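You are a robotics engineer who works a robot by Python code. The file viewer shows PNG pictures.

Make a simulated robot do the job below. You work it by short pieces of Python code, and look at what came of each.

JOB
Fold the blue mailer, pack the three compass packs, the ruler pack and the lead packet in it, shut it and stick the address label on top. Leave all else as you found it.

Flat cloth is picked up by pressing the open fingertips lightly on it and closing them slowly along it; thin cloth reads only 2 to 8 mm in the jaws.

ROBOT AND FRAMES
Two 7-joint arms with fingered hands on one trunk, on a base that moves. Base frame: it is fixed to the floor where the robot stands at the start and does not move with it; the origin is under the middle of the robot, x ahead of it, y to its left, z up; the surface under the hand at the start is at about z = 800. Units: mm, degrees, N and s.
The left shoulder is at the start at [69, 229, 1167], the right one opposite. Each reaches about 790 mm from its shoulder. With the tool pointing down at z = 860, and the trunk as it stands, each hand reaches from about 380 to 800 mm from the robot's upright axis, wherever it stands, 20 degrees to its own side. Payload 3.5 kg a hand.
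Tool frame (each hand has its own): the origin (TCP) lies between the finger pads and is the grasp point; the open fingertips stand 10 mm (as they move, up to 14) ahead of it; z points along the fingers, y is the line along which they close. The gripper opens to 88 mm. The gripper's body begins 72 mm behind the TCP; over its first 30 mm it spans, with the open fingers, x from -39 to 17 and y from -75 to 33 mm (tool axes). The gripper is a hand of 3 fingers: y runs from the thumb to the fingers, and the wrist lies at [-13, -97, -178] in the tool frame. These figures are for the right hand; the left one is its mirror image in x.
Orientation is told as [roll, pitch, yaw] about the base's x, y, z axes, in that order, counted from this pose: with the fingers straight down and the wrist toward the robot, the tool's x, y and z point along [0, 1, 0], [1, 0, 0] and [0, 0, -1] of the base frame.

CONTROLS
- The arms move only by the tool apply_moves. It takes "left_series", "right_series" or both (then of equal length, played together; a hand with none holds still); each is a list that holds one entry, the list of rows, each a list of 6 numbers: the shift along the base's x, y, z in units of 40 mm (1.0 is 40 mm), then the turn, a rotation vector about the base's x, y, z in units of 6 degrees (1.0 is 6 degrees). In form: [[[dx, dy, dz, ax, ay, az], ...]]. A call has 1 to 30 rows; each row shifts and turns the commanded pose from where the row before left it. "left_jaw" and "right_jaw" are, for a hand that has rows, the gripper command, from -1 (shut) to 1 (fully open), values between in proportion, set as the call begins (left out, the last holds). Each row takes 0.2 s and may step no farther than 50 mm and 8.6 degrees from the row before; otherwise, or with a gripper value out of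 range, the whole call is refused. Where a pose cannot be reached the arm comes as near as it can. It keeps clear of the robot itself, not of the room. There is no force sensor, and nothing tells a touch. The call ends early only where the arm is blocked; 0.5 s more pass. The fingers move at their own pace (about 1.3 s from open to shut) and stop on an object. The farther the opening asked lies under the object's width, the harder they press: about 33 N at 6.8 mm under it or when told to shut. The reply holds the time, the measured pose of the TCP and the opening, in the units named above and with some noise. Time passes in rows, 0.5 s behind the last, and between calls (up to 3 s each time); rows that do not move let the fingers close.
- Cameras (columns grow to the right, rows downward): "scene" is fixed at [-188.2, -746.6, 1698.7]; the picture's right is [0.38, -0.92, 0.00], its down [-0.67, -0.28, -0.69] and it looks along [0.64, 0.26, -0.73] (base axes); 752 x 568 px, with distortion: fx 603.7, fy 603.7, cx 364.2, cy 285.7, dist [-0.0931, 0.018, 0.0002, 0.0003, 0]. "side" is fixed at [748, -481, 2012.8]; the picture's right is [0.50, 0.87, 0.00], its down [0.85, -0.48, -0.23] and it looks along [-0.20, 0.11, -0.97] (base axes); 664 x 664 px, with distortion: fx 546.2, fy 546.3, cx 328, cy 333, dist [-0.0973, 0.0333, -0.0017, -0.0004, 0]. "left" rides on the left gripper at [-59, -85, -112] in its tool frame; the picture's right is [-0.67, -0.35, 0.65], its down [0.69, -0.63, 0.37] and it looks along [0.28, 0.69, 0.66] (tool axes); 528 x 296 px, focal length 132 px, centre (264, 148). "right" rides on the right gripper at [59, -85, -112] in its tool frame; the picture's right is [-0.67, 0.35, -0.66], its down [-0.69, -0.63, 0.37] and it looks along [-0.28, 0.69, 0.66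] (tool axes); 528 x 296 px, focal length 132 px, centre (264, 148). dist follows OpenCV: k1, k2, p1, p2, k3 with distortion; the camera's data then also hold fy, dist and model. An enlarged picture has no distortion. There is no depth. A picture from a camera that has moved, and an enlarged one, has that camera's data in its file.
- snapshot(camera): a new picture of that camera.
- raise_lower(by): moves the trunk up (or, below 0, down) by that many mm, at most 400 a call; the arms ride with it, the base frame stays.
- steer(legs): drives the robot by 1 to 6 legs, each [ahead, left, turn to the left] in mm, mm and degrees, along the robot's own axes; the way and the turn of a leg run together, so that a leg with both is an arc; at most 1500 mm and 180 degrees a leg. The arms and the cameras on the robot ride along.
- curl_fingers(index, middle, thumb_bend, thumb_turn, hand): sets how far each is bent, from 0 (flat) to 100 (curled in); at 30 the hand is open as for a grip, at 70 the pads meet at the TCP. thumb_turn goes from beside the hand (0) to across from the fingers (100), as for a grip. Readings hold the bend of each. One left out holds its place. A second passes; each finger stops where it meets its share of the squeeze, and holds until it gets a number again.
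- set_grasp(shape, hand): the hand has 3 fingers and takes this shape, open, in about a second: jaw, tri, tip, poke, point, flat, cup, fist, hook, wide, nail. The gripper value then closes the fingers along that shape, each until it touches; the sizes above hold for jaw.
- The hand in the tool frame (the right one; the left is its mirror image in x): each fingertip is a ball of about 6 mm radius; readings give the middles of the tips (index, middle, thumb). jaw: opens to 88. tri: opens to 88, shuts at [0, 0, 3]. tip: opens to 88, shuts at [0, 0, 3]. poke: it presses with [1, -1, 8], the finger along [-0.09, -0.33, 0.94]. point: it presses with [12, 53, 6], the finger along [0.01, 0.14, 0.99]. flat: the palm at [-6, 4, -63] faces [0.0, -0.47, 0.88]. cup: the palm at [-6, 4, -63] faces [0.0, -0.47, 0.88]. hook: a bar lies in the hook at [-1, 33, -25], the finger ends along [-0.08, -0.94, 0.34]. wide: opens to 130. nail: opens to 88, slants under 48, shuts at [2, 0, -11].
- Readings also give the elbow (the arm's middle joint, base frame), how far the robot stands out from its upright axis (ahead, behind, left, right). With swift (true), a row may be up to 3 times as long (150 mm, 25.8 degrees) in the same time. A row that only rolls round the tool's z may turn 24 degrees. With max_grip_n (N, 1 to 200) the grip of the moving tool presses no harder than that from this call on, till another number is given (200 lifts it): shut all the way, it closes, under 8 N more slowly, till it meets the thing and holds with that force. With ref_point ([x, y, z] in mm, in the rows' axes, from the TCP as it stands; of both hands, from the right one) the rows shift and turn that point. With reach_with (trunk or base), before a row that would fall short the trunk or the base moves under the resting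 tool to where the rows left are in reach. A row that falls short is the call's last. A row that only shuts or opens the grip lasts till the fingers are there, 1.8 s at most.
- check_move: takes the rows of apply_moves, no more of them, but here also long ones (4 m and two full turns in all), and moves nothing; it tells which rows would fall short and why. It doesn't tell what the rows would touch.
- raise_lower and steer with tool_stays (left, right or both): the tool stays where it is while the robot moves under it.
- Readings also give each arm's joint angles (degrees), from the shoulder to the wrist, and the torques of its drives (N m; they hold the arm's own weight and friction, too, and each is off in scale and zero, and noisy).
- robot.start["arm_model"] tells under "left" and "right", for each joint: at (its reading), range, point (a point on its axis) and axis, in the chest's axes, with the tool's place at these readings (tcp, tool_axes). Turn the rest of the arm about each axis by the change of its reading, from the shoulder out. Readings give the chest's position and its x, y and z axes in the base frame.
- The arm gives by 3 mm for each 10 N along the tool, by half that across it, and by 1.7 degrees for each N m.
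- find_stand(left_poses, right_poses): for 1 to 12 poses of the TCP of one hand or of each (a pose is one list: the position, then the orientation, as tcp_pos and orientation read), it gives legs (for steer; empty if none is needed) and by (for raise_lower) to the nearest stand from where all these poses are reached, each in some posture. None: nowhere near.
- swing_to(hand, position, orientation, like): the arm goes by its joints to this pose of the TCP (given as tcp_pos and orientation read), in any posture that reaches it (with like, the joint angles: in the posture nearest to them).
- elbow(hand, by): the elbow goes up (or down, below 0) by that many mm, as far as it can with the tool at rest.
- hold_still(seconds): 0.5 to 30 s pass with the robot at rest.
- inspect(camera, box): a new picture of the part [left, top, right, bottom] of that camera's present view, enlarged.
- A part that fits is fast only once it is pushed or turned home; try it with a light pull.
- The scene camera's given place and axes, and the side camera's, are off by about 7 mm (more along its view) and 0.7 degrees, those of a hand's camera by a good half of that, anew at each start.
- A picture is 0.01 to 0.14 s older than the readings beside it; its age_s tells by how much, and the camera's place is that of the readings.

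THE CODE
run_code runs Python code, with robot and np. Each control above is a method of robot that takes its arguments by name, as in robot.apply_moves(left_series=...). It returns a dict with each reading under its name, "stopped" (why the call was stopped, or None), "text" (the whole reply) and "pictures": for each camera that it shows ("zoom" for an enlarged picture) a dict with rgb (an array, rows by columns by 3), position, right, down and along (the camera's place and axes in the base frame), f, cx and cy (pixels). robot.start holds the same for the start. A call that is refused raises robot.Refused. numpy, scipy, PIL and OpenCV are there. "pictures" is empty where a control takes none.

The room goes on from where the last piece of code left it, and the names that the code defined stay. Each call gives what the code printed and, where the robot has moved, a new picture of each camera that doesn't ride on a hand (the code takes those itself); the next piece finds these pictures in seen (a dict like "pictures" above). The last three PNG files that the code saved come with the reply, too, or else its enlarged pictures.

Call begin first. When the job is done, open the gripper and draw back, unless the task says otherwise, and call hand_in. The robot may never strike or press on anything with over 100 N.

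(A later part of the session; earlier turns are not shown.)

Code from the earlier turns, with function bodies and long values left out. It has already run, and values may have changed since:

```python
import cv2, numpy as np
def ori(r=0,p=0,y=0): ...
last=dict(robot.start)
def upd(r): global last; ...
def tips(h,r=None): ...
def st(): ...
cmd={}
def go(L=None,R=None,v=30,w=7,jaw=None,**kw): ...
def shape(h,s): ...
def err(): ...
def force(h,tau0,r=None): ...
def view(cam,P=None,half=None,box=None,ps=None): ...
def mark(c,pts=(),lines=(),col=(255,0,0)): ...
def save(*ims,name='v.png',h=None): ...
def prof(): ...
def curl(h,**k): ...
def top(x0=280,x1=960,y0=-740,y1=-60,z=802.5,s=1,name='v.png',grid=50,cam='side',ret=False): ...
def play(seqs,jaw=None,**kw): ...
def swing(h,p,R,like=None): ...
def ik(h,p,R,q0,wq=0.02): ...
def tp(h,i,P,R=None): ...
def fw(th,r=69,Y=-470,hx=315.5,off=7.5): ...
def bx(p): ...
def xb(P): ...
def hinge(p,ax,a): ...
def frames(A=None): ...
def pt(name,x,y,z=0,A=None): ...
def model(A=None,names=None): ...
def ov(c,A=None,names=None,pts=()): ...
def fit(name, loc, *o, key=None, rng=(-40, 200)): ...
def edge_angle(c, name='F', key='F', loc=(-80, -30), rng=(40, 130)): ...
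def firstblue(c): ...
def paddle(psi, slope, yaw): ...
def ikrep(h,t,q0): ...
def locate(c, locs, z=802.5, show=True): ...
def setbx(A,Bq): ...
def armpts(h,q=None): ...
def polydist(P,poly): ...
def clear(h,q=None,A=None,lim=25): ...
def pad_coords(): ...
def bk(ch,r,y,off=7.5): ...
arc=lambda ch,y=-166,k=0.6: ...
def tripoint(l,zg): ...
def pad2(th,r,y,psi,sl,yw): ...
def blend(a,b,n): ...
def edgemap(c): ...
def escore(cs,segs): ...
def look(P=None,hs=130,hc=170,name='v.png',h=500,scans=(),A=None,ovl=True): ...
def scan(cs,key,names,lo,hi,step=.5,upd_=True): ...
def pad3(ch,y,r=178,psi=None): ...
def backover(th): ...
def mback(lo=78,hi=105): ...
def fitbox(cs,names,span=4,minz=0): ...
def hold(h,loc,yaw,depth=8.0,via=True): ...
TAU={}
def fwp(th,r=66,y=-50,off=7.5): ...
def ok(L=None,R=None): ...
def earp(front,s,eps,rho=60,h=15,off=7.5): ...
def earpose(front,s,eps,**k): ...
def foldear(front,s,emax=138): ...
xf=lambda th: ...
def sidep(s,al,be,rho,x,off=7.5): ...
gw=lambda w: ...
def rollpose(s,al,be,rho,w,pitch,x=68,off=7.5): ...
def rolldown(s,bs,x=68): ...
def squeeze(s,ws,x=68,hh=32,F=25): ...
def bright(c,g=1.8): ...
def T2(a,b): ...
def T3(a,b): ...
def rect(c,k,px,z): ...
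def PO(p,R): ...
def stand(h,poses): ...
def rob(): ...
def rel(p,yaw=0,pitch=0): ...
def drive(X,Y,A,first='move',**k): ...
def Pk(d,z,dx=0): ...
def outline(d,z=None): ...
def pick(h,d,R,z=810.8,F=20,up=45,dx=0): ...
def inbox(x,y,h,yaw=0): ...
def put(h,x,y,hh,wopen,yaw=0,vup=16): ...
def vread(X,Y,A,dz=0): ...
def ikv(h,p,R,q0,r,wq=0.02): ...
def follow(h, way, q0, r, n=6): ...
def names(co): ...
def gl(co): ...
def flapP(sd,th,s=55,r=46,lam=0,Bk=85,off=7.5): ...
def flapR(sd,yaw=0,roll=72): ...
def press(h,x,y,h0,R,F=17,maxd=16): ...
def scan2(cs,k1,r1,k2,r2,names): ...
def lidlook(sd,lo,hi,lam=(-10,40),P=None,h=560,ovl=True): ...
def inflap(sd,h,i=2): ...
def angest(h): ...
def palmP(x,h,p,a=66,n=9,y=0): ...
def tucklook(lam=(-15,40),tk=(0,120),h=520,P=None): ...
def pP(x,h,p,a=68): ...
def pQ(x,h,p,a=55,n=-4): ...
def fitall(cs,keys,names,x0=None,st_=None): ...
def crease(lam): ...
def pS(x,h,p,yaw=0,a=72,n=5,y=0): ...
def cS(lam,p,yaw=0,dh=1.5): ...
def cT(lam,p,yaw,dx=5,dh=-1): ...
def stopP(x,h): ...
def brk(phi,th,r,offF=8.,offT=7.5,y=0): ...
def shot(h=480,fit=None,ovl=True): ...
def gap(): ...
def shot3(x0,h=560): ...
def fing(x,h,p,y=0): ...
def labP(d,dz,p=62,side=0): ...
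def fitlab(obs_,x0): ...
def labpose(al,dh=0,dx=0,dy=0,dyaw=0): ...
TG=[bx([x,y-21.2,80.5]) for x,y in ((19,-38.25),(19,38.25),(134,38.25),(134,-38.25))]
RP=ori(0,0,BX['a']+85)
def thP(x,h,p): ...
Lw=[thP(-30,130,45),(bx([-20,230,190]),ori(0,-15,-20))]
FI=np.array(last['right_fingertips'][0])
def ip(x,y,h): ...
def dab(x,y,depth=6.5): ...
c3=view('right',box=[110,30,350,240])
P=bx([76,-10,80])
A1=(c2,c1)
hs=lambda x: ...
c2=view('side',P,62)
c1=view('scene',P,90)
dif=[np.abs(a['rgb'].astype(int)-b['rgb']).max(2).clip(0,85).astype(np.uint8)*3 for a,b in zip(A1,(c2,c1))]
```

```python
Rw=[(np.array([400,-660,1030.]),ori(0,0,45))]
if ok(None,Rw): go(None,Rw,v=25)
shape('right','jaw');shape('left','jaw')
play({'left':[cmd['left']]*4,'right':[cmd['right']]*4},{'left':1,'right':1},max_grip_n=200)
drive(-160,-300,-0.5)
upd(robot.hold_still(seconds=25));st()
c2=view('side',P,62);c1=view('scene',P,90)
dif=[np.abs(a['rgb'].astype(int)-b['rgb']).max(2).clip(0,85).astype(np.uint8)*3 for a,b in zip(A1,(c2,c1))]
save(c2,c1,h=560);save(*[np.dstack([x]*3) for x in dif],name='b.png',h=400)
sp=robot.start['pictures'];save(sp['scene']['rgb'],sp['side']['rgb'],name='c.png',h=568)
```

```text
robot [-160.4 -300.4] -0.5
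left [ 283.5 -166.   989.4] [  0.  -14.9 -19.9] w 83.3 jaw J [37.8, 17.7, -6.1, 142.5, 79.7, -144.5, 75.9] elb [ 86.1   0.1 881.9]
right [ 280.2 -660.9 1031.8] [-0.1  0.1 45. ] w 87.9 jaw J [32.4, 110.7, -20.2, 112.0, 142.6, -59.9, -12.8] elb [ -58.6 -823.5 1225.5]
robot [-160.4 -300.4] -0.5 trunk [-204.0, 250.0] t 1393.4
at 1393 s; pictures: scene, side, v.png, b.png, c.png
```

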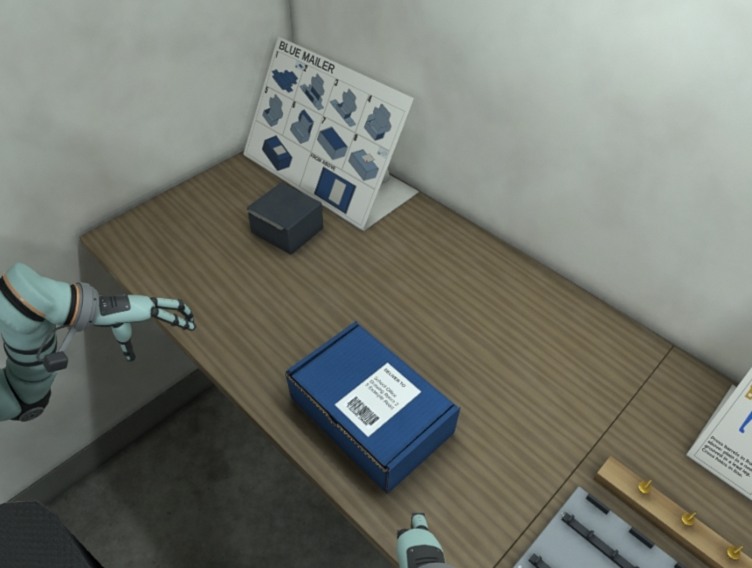

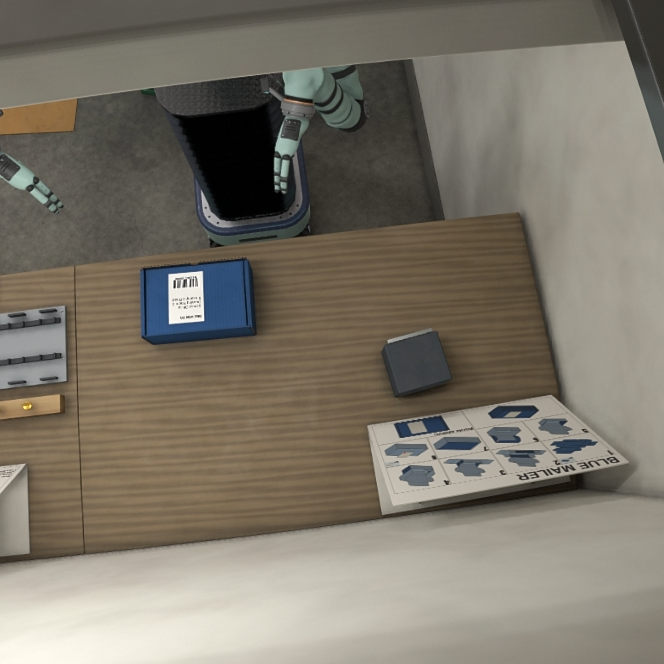

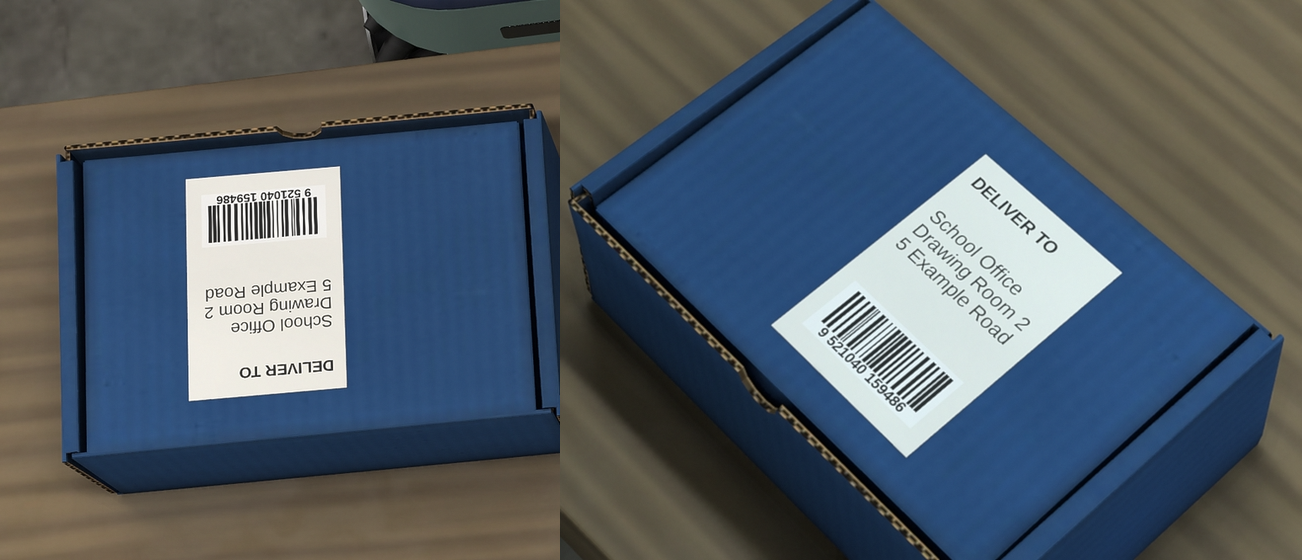

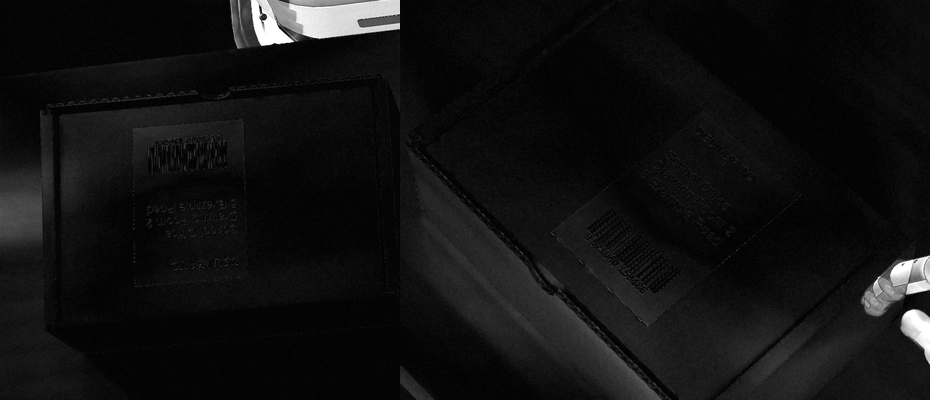

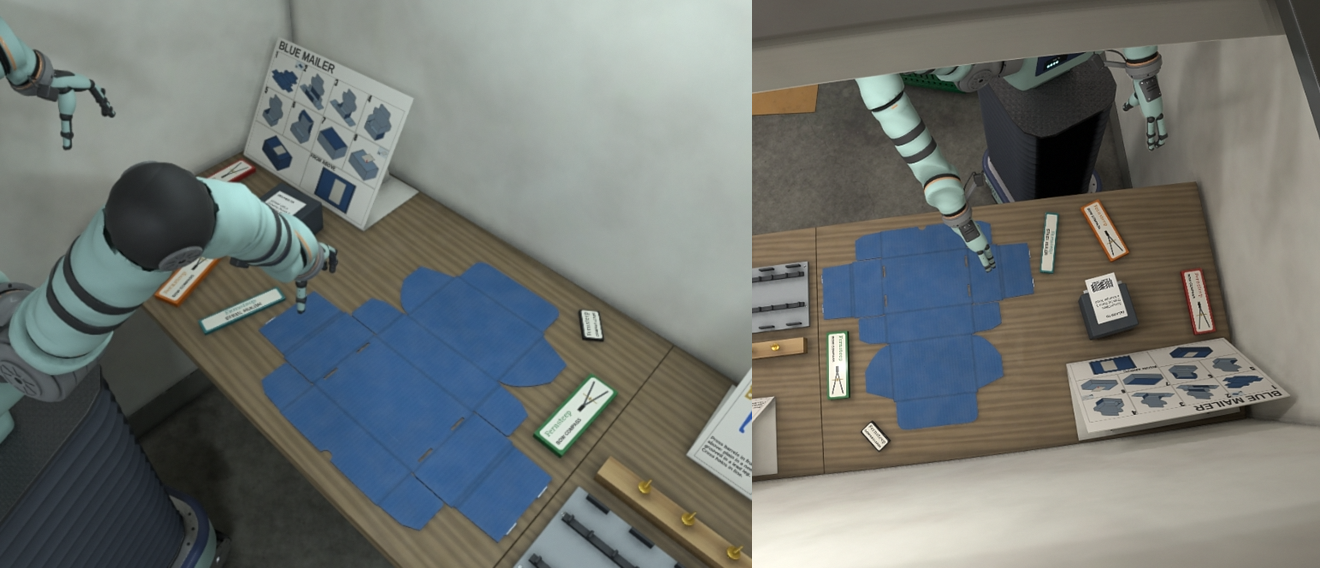

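Request:
hand_in()

```text
Handed in.
```

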